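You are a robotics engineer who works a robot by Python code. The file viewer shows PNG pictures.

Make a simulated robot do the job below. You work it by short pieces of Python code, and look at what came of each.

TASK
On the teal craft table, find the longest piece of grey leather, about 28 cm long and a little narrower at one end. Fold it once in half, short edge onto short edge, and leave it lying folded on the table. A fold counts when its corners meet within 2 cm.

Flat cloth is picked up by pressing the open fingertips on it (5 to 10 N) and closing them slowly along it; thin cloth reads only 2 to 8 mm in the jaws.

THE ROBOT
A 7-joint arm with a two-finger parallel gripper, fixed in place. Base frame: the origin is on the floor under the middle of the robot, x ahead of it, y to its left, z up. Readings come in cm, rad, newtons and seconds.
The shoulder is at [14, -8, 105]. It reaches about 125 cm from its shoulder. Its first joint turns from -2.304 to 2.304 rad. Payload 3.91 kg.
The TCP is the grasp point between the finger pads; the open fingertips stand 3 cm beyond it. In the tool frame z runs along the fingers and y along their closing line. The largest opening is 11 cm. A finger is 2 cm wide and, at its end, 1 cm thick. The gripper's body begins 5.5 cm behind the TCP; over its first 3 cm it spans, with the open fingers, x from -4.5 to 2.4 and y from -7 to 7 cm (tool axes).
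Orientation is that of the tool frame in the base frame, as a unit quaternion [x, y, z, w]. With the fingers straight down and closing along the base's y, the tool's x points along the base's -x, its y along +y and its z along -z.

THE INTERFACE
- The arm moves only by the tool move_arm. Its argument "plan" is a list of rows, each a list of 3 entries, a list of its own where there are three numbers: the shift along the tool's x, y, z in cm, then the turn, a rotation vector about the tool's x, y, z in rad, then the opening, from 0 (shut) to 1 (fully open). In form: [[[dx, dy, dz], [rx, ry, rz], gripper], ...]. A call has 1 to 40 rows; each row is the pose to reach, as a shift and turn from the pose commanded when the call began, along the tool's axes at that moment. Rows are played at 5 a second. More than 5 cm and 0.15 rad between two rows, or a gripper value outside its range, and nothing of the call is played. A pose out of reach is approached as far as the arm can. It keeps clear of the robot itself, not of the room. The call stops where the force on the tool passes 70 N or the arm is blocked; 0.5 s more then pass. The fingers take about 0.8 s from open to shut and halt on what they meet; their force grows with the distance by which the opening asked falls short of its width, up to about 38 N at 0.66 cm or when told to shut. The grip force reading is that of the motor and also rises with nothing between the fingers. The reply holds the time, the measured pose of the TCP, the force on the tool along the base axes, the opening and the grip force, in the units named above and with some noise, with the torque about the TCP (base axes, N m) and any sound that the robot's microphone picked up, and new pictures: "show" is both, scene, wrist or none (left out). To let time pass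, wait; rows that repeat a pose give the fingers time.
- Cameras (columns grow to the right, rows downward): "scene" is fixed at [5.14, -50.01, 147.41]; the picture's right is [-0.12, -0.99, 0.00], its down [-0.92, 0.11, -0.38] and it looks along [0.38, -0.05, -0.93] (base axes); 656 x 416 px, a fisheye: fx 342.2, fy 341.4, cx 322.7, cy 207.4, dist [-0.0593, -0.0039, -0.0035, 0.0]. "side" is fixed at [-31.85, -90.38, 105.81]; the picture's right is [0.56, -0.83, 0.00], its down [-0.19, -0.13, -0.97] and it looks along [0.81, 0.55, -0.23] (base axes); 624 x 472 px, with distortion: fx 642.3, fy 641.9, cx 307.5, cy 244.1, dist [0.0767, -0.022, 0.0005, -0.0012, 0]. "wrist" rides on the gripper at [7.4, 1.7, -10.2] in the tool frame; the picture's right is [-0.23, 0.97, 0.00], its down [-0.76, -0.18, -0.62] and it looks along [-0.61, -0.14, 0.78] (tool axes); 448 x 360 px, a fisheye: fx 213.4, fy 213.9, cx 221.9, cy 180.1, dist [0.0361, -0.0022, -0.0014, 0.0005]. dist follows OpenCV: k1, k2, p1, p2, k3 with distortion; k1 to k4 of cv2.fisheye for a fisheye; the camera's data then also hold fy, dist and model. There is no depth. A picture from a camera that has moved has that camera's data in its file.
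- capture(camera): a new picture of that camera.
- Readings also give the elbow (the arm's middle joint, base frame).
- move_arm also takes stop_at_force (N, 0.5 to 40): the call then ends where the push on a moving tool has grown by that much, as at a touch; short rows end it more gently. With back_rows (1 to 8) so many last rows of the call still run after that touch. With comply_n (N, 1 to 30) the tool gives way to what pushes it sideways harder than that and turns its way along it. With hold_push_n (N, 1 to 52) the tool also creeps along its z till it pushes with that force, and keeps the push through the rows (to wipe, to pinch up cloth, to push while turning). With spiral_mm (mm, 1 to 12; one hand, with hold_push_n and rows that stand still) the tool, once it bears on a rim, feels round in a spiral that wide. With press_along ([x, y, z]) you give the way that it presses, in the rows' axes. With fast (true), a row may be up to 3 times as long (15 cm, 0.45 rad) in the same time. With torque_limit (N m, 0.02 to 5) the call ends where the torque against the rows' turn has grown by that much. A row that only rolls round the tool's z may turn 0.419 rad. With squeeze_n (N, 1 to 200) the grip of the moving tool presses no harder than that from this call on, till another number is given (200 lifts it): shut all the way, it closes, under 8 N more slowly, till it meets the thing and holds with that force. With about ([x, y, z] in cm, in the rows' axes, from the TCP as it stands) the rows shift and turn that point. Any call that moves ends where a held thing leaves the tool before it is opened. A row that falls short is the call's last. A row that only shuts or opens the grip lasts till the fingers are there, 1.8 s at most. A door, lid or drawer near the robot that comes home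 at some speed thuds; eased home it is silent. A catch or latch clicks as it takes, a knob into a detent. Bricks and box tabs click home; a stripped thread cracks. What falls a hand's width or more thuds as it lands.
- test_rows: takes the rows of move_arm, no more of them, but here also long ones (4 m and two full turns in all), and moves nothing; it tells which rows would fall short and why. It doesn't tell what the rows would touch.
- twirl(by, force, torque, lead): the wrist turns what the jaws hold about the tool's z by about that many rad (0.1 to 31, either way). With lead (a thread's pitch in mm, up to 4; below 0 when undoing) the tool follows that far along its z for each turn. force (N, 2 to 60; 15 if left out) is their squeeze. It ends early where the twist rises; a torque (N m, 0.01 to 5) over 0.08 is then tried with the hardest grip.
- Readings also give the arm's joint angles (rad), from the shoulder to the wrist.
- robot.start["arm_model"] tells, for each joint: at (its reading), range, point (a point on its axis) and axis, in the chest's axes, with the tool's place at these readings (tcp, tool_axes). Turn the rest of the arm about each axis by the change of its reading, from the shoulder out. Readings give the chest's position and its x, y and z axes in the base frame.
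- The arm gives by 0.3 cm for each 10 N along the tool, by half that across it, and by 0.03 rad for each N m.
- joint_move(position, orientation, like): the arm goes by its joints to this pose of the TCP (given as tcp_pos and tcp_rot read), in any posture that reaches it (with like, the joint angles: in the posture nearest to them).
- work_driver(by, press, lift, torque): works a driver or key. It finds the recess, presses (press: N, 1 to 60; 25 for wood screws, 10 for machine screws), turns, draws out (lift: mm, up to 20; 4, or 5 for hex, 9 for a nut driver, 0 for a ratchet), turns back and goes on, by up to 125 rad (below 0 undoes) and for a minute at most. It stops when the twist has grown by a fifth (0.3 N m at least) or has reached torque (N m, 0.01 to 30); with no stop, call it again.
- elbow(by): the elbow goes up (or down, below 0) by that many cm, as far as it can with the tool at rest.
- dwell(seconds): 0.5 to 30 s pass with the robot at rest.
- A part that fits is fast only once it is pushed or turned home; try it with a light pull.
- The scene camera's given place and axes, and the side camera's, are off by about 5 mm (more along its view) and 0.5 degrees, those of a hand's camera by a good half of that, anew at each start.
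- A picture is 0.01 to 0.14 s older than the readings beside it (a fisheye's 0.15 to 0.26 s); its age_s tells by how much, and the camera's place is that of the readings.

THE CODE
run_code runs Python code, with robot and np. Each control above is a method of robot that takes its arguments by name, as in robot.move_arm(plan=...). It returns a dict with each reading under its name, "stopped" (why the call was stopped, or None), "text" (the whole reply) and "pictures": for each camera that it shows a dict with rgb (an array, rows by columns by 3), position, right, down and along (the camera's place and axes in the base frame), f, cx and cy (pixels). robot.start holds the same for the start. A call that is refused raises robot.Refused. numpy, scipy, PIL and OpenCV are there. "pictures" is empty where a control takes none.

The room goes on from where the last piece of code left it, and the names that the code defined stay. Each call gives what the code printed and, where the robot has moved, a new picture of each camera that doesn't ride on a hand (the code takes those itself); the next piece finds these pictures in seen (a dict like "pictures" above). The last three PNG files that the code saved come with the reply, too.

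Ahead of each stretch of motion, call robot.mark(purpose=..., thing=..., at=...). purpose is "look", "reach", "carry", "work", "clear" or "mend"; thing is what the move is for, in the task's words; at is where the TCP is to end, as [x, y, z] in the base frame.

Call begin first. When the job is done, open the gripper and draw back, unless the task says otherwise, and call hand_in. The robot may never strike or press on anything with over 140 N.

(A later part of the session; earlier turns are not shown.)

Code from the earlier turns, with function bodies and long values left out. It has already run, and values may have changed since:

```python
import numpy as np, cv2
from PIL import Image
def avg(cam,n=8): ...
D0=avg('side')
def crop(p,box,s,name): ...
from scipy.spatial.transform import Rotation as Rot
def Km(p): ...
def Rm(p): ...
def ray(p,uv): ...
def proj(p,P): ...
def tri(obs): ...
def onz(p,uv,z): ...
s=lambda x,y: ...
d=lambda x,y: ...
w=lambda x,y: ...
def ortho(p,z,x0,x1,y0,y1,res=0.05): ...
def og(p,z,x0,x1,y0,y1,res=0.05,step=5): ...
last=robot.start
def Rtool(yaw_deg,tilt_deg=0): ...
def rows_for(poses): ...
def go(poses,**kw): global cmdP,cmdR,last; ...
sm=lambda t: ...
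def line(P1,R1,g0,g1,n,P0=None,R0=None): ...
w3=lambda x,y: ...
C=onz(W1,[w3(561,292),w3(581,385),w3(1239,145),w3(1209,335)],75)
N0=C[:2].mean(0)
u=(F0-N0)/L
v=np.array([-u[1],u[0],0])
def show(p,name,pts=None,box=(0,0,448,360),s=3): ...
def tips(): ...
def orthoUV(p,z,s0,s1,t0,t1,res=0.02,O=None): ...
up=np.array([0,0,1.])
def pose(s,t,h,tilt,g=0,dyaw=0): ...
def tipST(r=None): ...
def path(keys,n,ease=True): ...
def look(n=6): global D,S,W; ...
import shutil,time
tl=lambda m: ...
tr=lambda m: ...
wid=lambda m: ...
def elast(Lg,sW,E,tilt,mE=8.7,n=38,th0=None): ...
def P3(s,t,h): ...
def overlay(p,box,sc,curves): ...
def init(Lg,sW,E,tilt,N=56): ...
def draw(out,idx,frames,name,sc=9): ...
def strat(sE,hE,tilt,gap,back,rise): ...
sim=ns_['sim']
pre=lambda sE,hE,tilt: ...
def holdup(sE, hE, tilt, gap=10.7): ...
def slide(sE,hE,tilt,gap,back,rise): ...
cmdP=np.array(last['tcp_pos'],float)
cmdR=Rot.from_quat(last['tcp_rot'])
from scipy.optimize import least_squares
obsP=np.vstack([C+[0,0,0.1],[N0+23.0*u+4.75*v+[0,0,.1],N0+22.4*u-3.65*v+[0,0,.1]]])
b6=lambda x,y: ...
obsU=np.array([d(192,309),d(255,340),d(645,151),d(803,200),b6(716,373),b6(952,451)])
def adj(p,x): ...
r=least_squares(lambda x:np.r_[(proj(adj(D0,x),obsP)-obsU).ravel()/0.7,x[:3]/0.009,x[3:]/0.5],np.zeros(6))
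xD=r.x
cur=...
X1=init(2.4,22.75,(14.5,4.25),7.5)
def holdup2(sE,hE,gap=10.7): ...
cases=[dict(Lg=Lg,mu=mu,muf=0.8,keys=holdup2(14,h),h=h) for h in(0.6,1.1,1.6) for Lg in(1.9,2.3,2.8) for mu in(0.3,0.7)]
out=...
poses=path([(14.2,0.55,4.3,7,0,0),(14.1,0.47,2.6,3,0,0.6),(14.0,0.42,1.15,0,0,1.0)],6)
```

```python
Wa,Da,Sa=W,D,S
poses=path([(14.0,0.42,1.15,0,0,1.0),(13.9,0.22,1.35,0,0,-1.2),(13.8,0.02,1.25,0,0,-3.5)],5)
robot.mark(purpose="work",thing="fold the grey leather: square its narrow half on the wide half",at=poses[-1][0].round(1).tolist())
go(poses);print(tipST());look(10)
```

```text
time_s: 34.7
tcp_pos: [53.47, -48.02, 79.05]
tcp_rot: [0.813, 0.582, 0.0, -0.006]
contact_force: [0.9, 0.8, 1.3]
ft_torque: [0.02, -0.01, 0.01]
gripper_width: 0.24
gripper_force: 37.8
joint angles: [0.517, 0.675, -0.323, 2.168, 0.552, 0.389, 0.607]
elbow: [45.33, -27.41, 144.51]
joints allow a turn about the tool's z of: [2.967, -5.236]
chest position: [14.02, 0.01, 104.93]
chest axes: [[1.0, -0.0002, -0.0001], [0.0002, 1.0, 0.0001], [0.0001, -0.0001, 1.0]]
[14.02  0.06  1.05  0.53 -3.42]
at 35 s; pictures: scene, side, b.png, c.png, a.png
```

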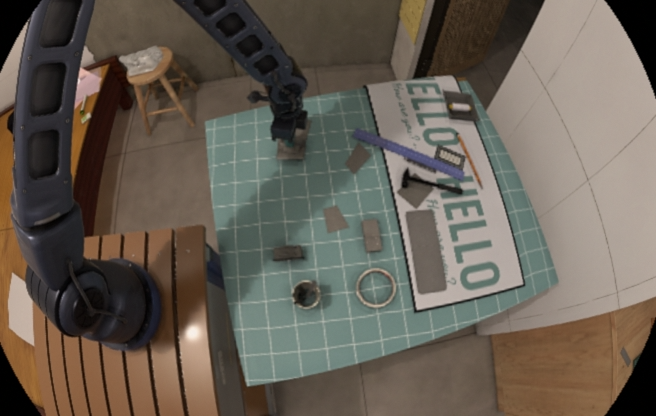

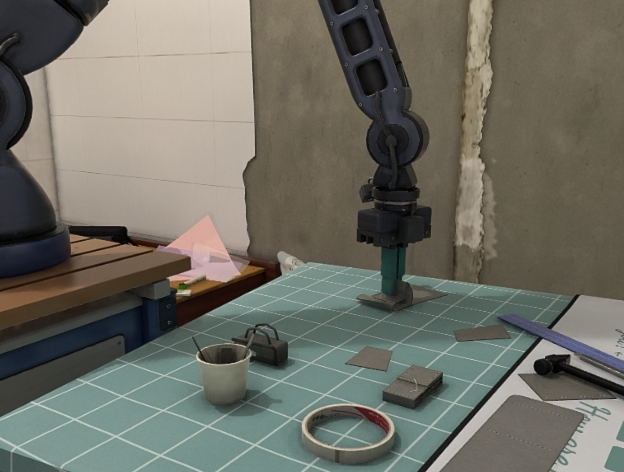

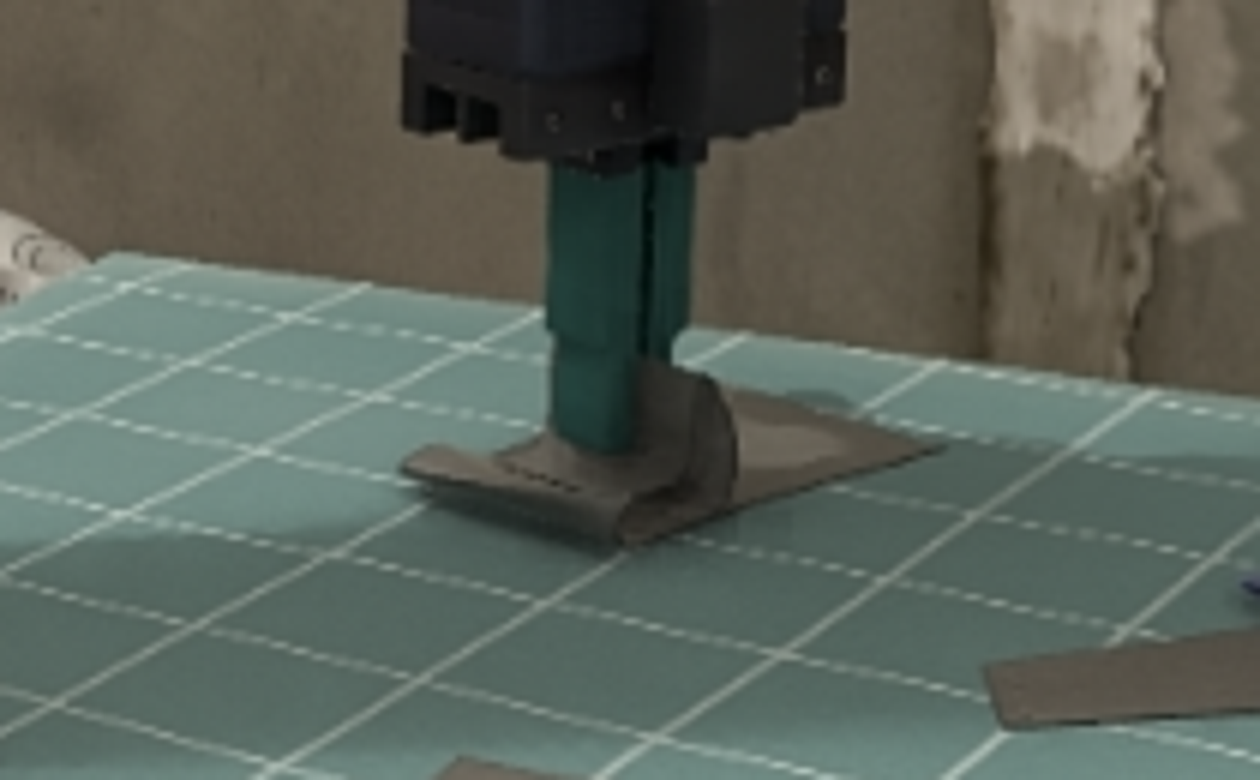

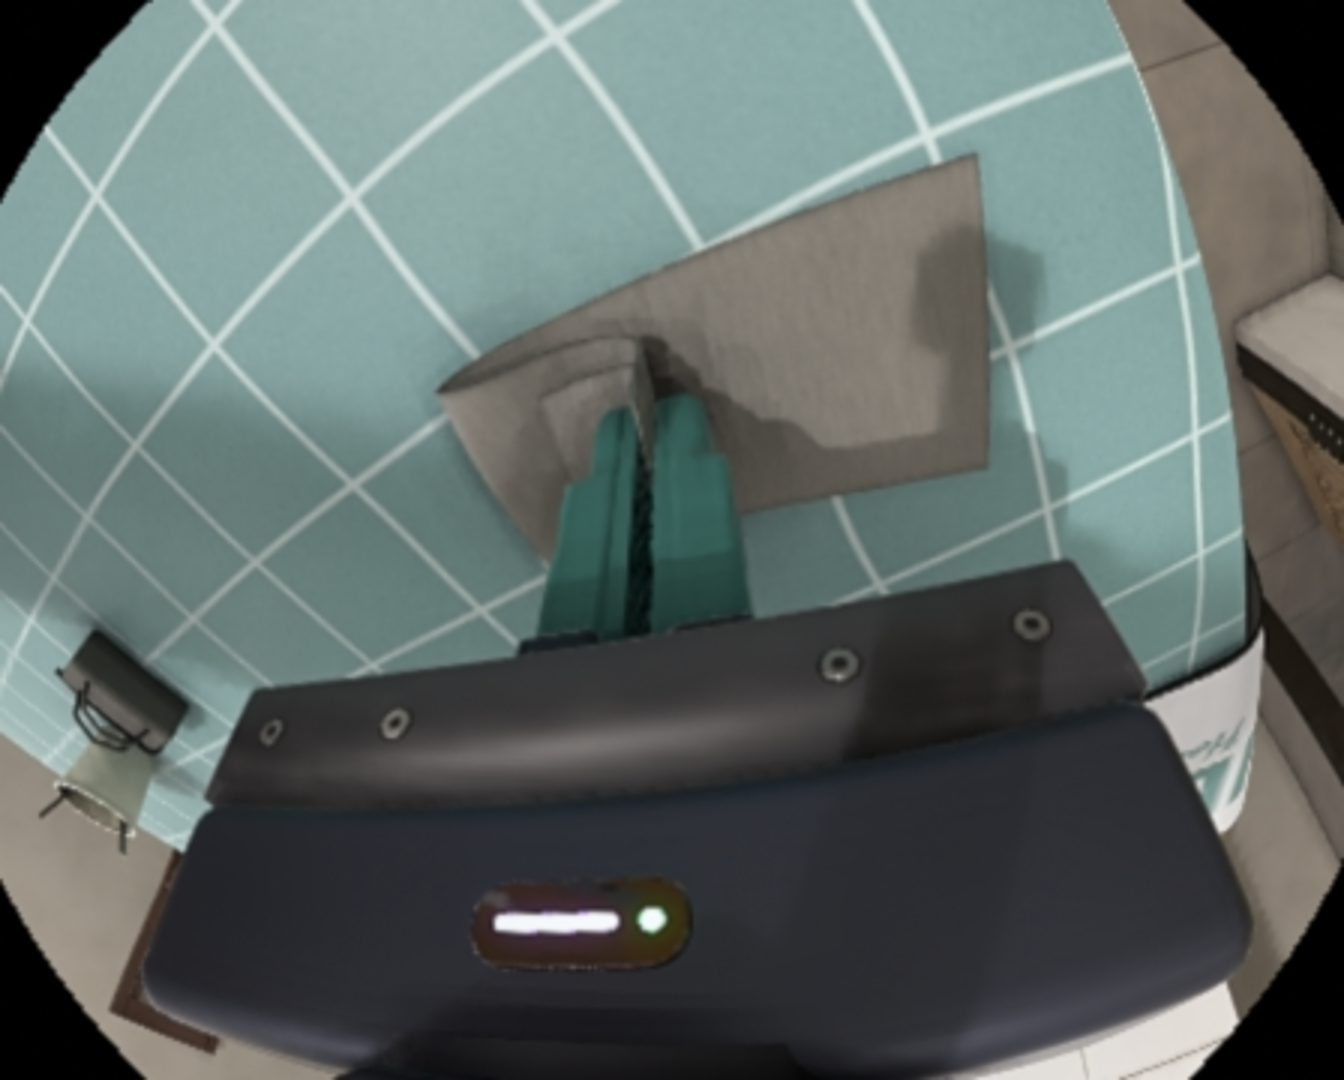

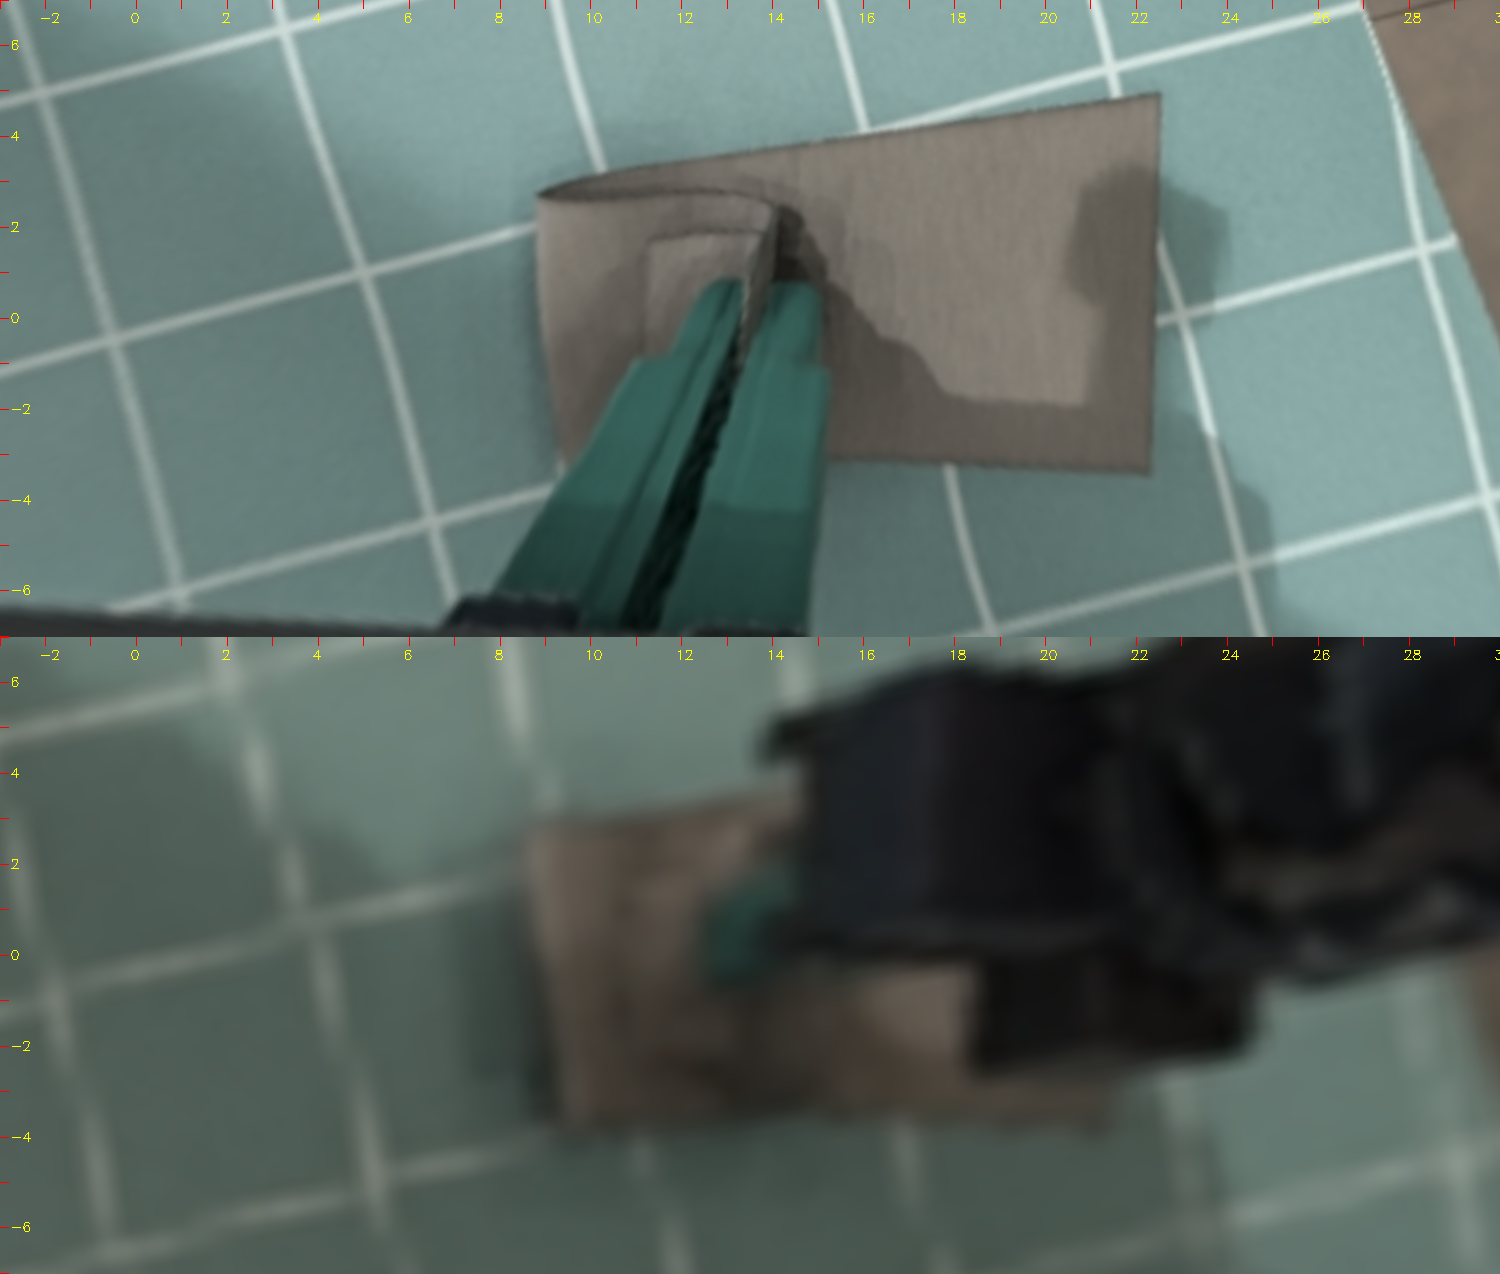

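```python
n=14;gs=[0.24+(11-0.24)*sm(i/n) for i in range(1,n+1)]+[11]
poses=[]
for i,g in enumerate(gs):
    gp=gs[i-1] if i else 0.24;k=min(1,(i+1)/4);dy=-3.5+1.2*k;sh=(gp-0.24)/2
    poses.append(pose(13.75+sh*np.cos(np.radians(dy)),0.02+0.1*k+sh*np.sin(np.radians(dy)),1.28,0,max(g,0.55)/11,dy))
robot.mark(purpose="clear",thing="let go of the folded grey leather",at=poses[-1][0].round(1).tolist())
go(poses);print(tipST());look(8)
```

```text
time_s: 38.0
tcp_pos: [58.45, -49.38, 79.22]
tcp_rot: [0.808, 0.589, -0.001, -0.003]
contact_force: [-0.6, -0.2, -0.8]
ft_torque: [0.0, 0.0, -0.01]
gripper_width: 10.78
gripper_force: 0.1
joint angles: [0.463, 0.719, -0.349, 2.061, 0.534, 0.456, 0.663]
elbow: [47.76, -26.61, 143.0]
joints allow a turn about the tool's z of: [2.793, -5.061]
chest position: [14.02, 0.01, 104.93]
chest axes: [[1.0, -0.0002, -0.0001], [0.0002, 1.0, 0.0001], [0.0001, -0.0001, 1.0]]
[19.19  0.05  1.22  0.34 -2.43]
at 38 s; pictures: scene, side, b.png, c.png, a.png
```

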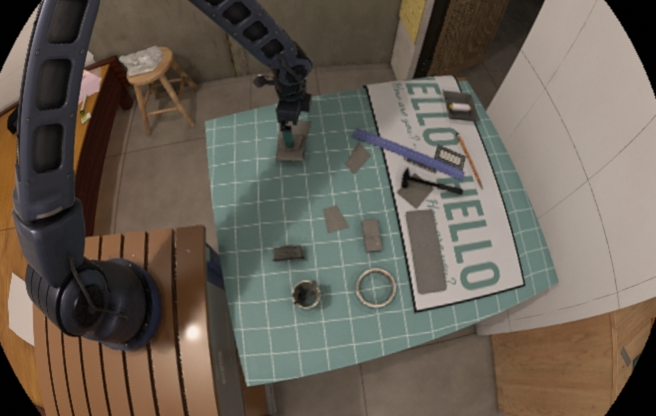

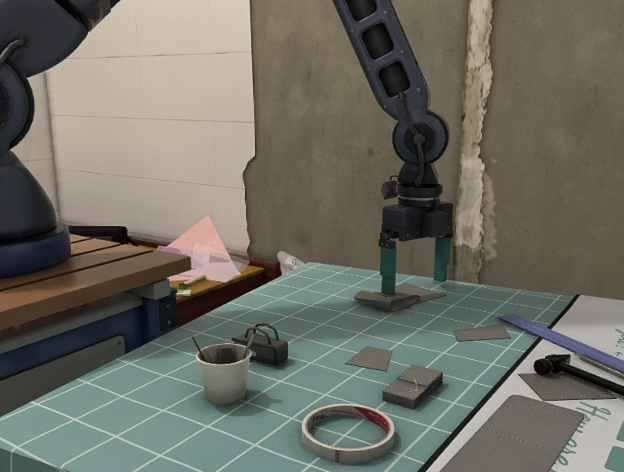

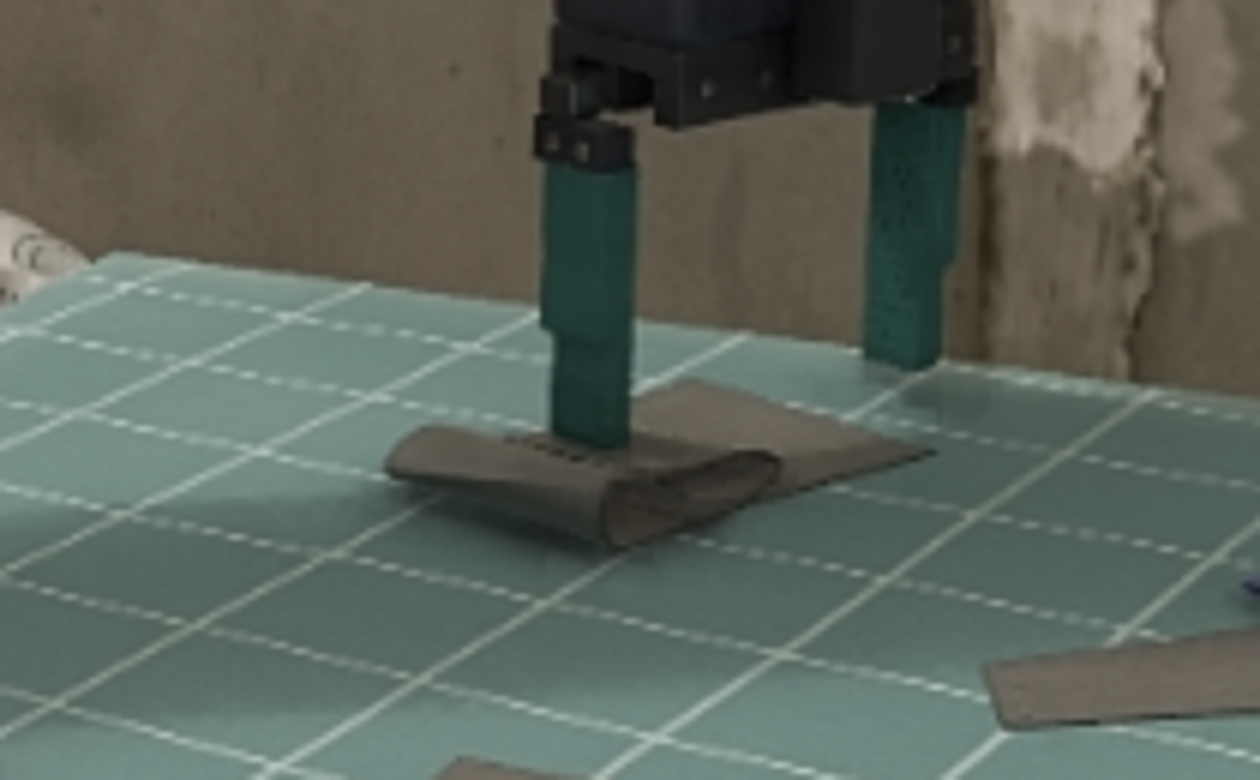

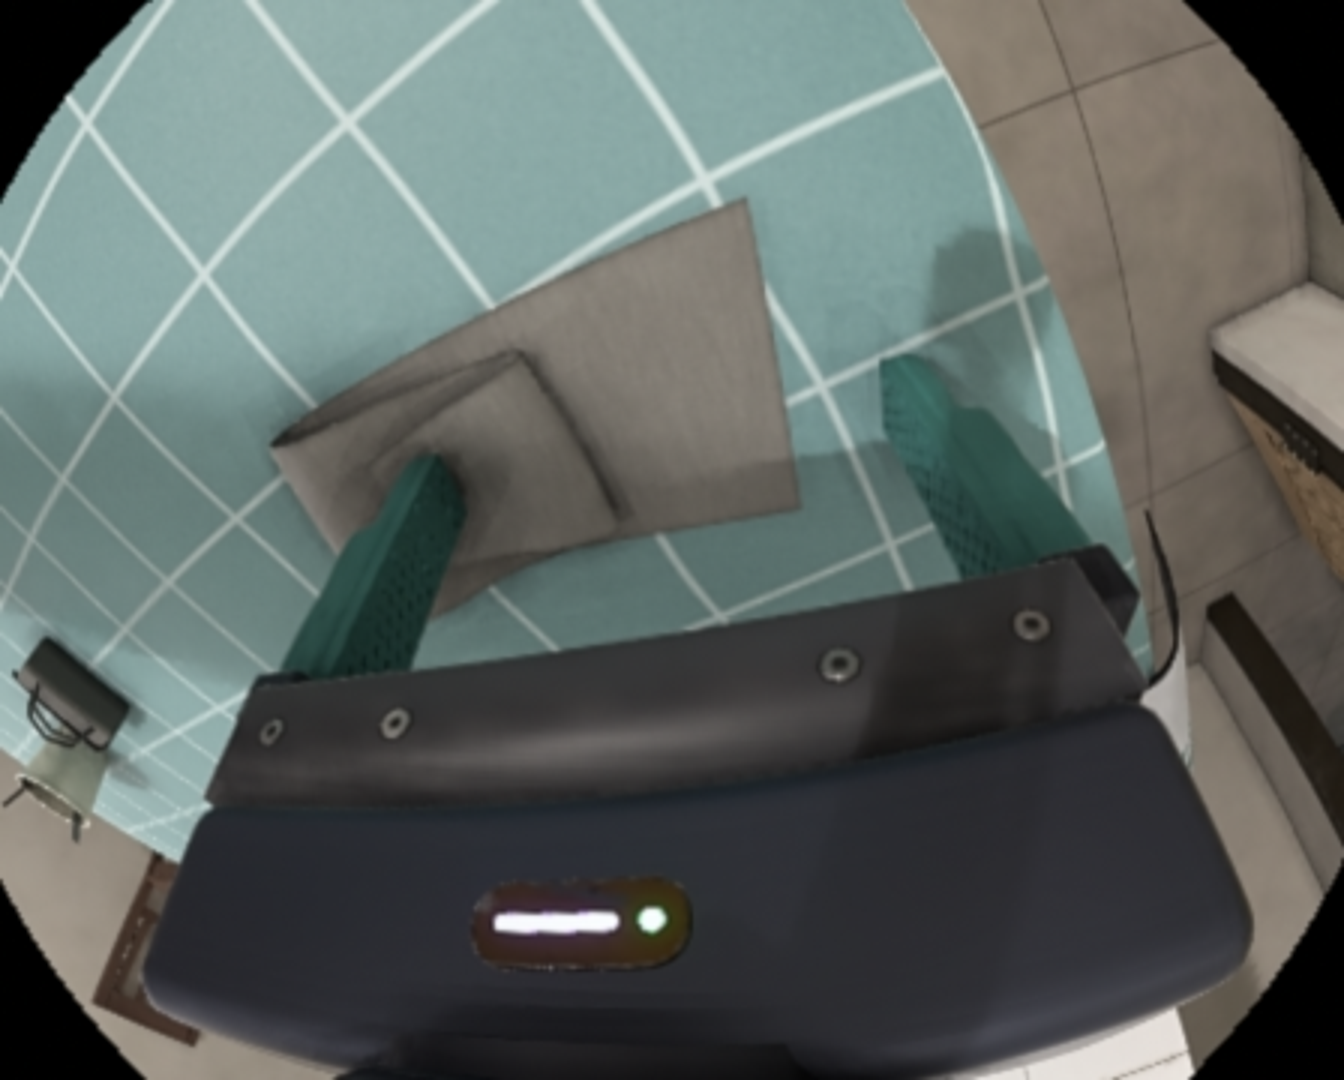

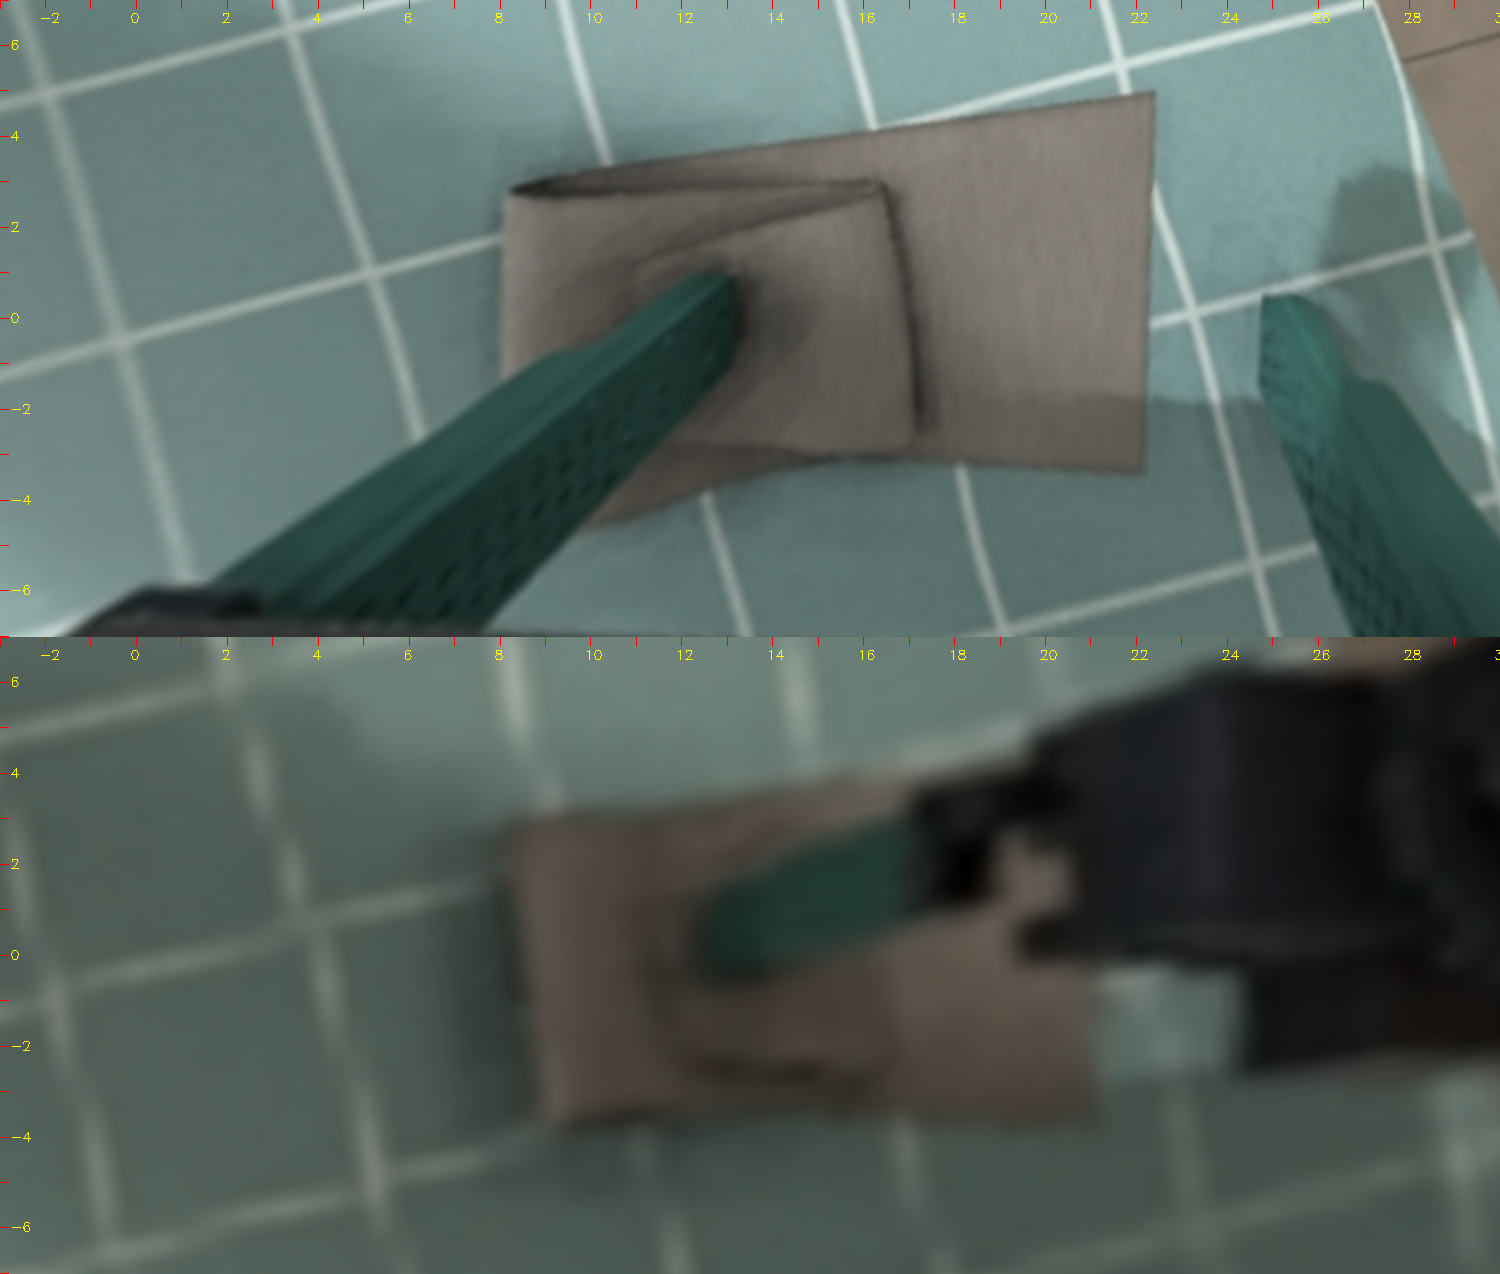

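```python
Pa=cmdP.copy();Ra=cmdR
poses=[(Pa+up*h,Ra,1.0) for h in(0.15,0.4,0.7,1.05,1.4,1.8,2.2,2.7,3.3,4.0,4.8,5.5,6.0,6.2)]
robot.mark(purpose="clear",thing="draw back from the folded grey leather",at=poses[-1][0].round(1).tolist())
go(poses);print(tipST());look(10)
```

```text
time_s: 41.1
tcp_pos: [58.55, -49.58, 85.41]
tcp_rot: [0.809, 0.588, -0.001, -0.002]
contact_force: [0.5, 0.0, -0.9]
ft_torque: [-0.01, 0.02, 0.0]
gripper_width: 10.78
gripper_force: 0.0
joint angles: [0.405, 0.625, -0.422, 2.065, 0.475, 0.55, 0.714]
elbow: [45.21, -23.58, 146.62]
joints allow a turn about the tool's z of: [2.793, -5.061]
chest position: [14.02, 0.01, 104.93]
chest axes: [[1.0, -0.0002, -0.0001], [0.0002, 1.0, 0.0001], [0.0001, -0.0001, 1.0]]
[19.34 -0.12  7.41  0.25 -2.59]
at 41 s; pictures: scene, side, b.png, c.png, a.png
```

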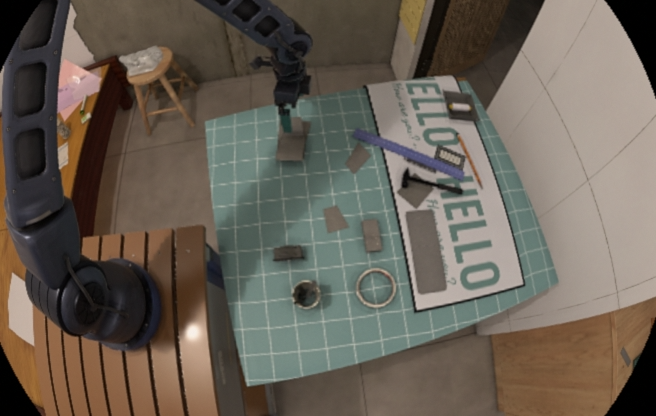

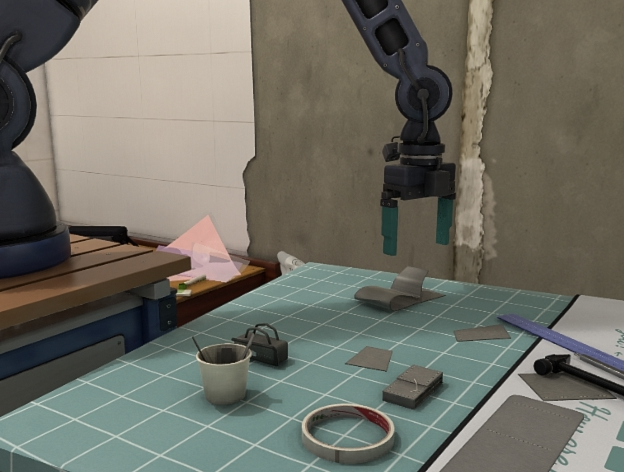

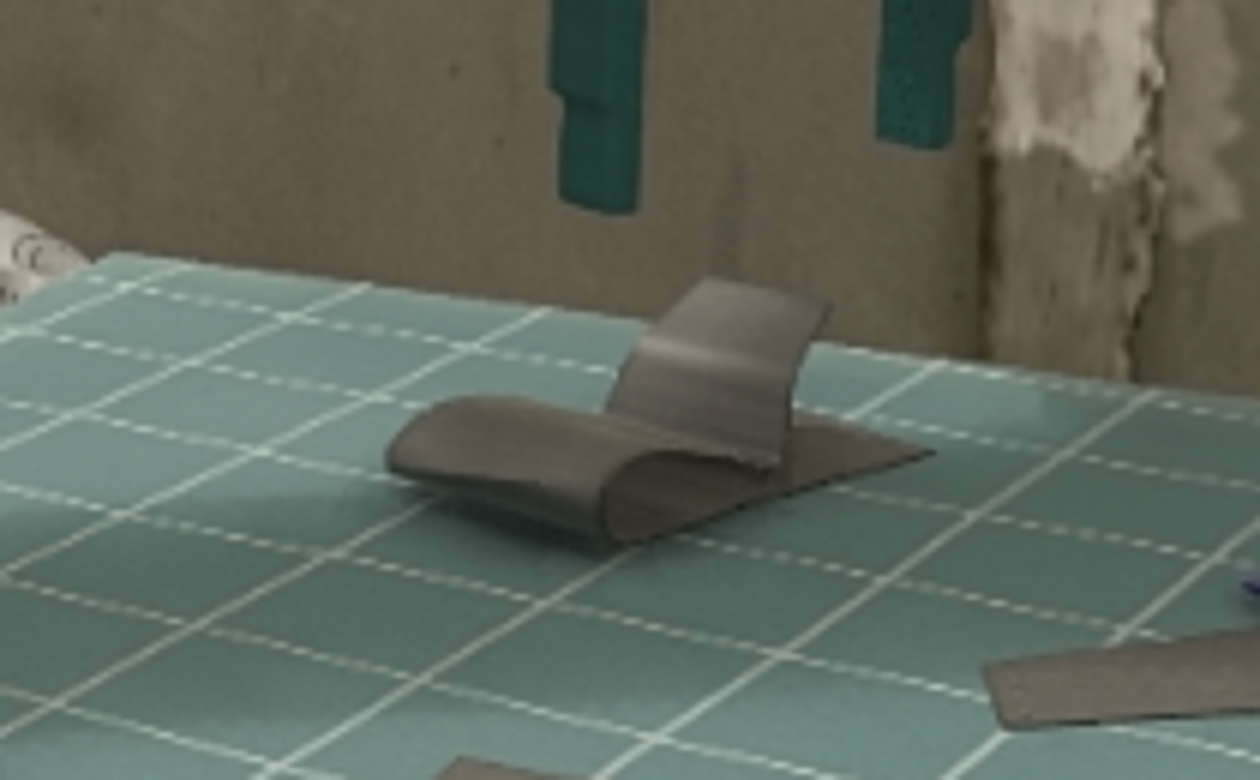

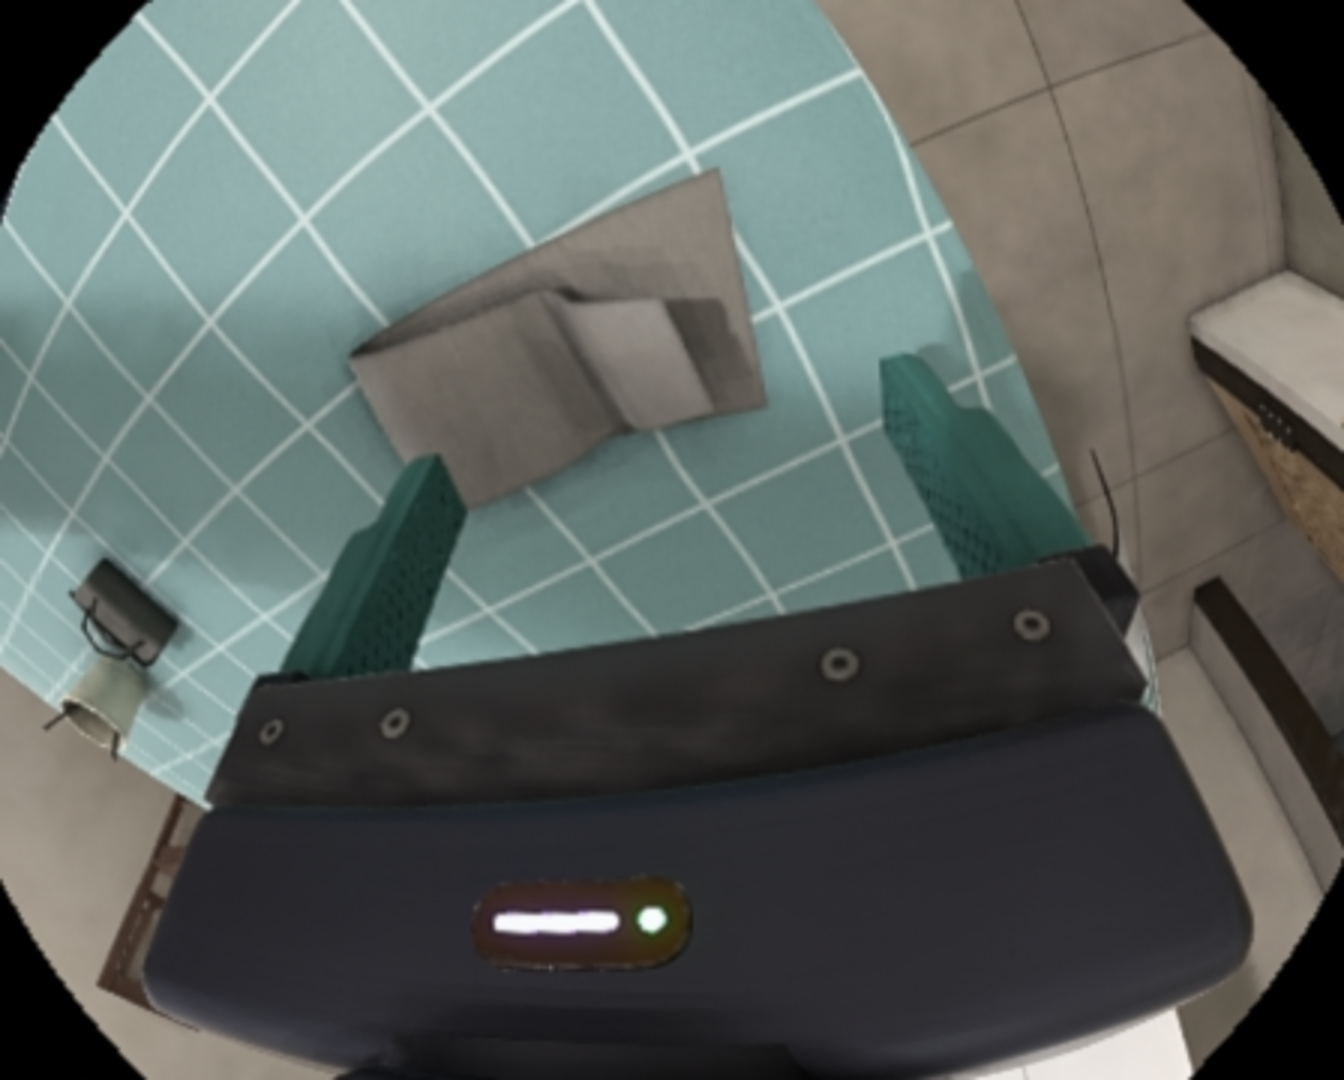

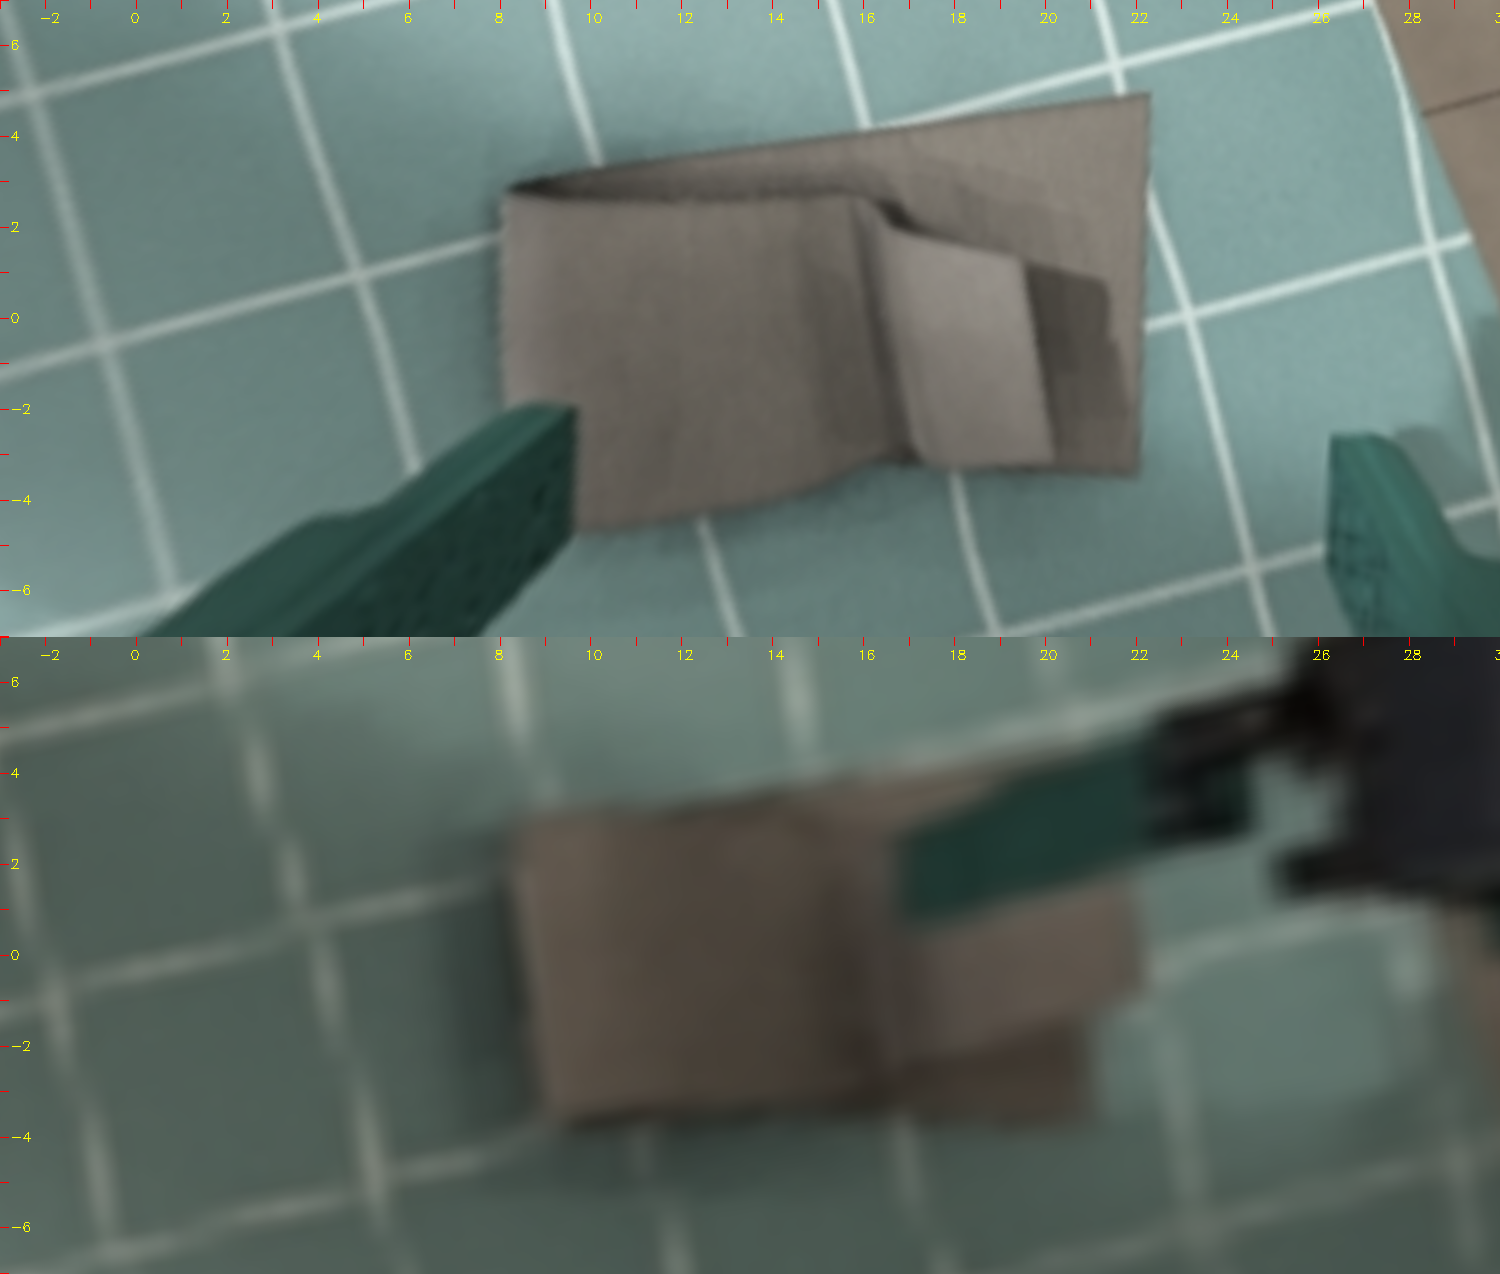

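```python
def ST(X): X=np.array(X);return np.round([(X-N0)@u,(X-N0)@v,X[2]-75],2)
Dc=adj(D,xD)
for nm,a,b in[('tipL',(662,297),(708,278)),('tipR',(713,412),(832,303)),('midL',(568,303),(645,338)),('midR',(638,431),(800,362)),('valleyR',(615,434),(778,476)),('wideR',(766,406),(935,452))]:
    X,e=tri([(W,w3(*a)),(Dc,b6(*b))]);print(nm,ST(X),e)
print([ST(x) for x in onz(W,[w3(719,169),w3(766,406)],75.1)])
W8,D8=W,D
D9=avg('side',6);print(np.abs(D9['rgb'].astype(int)-D8['rgb'])[260:315,350:450].max())
Image.fromarray(overlay(D,(345,255,455,320),12,[])).save('a.png')
```

```text
tipL [19.87  2.48  3.96] [0.04, 0.04]
tipR [20.39 -1.24  3.95] [0.0, 0.0]
midL [17.27  2.58  2.75] [0.14, 0.14]
midR [18.03 -1.95  2.92] [0.19, 0.19]
valleyR [16.55 -2.9   0.46] [0.06, 0.06]
wideR [22.03 -3.46  0.09] [0.01, 0.01]
[array([22.31,  4.89,  0.1 ]), array([22.02, -3.44,  0.1 ])]
2
at 41 s; pictures: a.png
```

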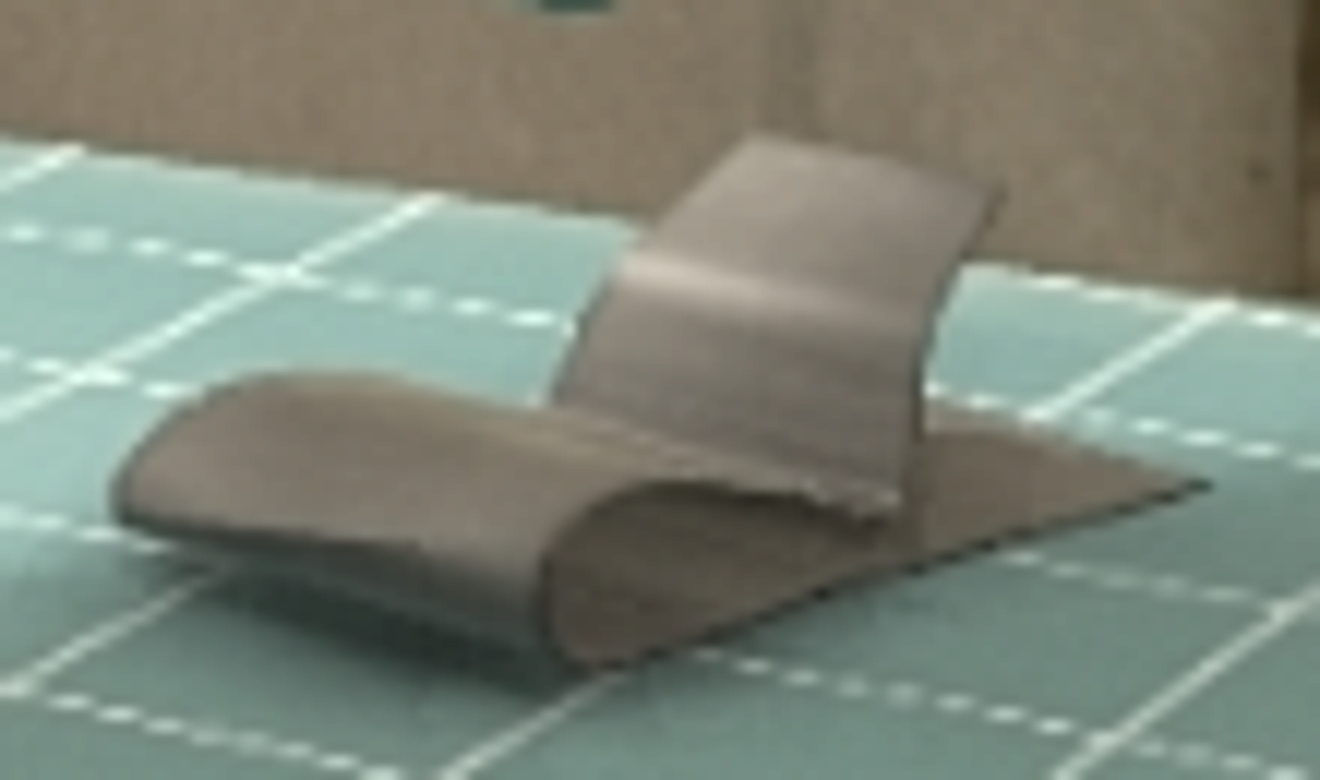

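```python
a=tipST();cmdP=np.array(last['tcp_pos'],float);cmdR=Rot.from_quat(last['tcp_rot'])
keys=[(a[0],a[1],a[2],0,1.0,a[4]),(17.2,-0.1,7.0,0,0.45,1),(15.5,-0.1,5.6,0,0.03,4),(15.2,-0.1,3.8,0,0.03,6),(15.6,-0.1,2.0,0,0.03,6),(16.15,-0.05,1.25,0,0.03,6),(16.6,0,0.7,0,0.03,6)]
poses=path(keys,16)
robot.mark(purpose="mend",thing="press flat the kink in the grey leather's narrow end",at=pose(16.65,0,0.3,0)[0].round(1).tolist())
go(poses)
go([pose(16.7,0,0.55,0,0.03,6)]*9,hold_push_n=12);print(tipST());look(6)
```

```text
time_s: 44.7
tcp_pos: [55.93, -48.61, 78.54]
tcp_rot: [0.76, 0.65, 0.001, -0.001]
contact_force: [-0.8, 0.4, 0.2]
ft_torque: [0.03, 0.02, 0.01]
gripper_width: 0.23
gripper_force: 0.1
joint angles: [0.527, 0.695, -0.291, 2.119, 0.506, 0.394, 0.503]
elbow: [46.26, -28.26, 143.93]
joints allow a turn about the tool's z of: [3.142, -5.061]
chest position: [14.02, 0.01, 104.93]
chest axes: [[1.0, -0.0002, -0.0001], [0.0002, 1.0, 0.0001], [0.0001, -0.0001, 1.0]]
time_s: 46.8
tcp_pos: [56.03, -48.82, 78.19]
tcp_rot: [0.76, 0.65, 0.001, -0.001]
contact_force: [-1.3, 1.7, 12.5]
mean force: [-1.5, 1.81, 11.4]
ft_torque: [0.02, 0.08, 0.01]
gripper_width: 0.23
gripper_force: 0.0
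joint angles: [0.531, 0.703, -0.286, 2.115, 0.51, 0.389, 0.499]
elbow: [46.26, -28.66, 143.44]
joints allow a turn about the tool's z of: [3.142, -5.061]
chest position: [14.0, 0.03, 104.93]
chest axes: [[1.0, -0.0002, 0.0001], [0.0002, 1.0, -0.0001], [-0.0001, 0.0001, 1.0]]
[16.72 -0.05  0.19  0.03  6.46]
at 47 s; pictures: scene, side, b.png, c.png, a.png
```

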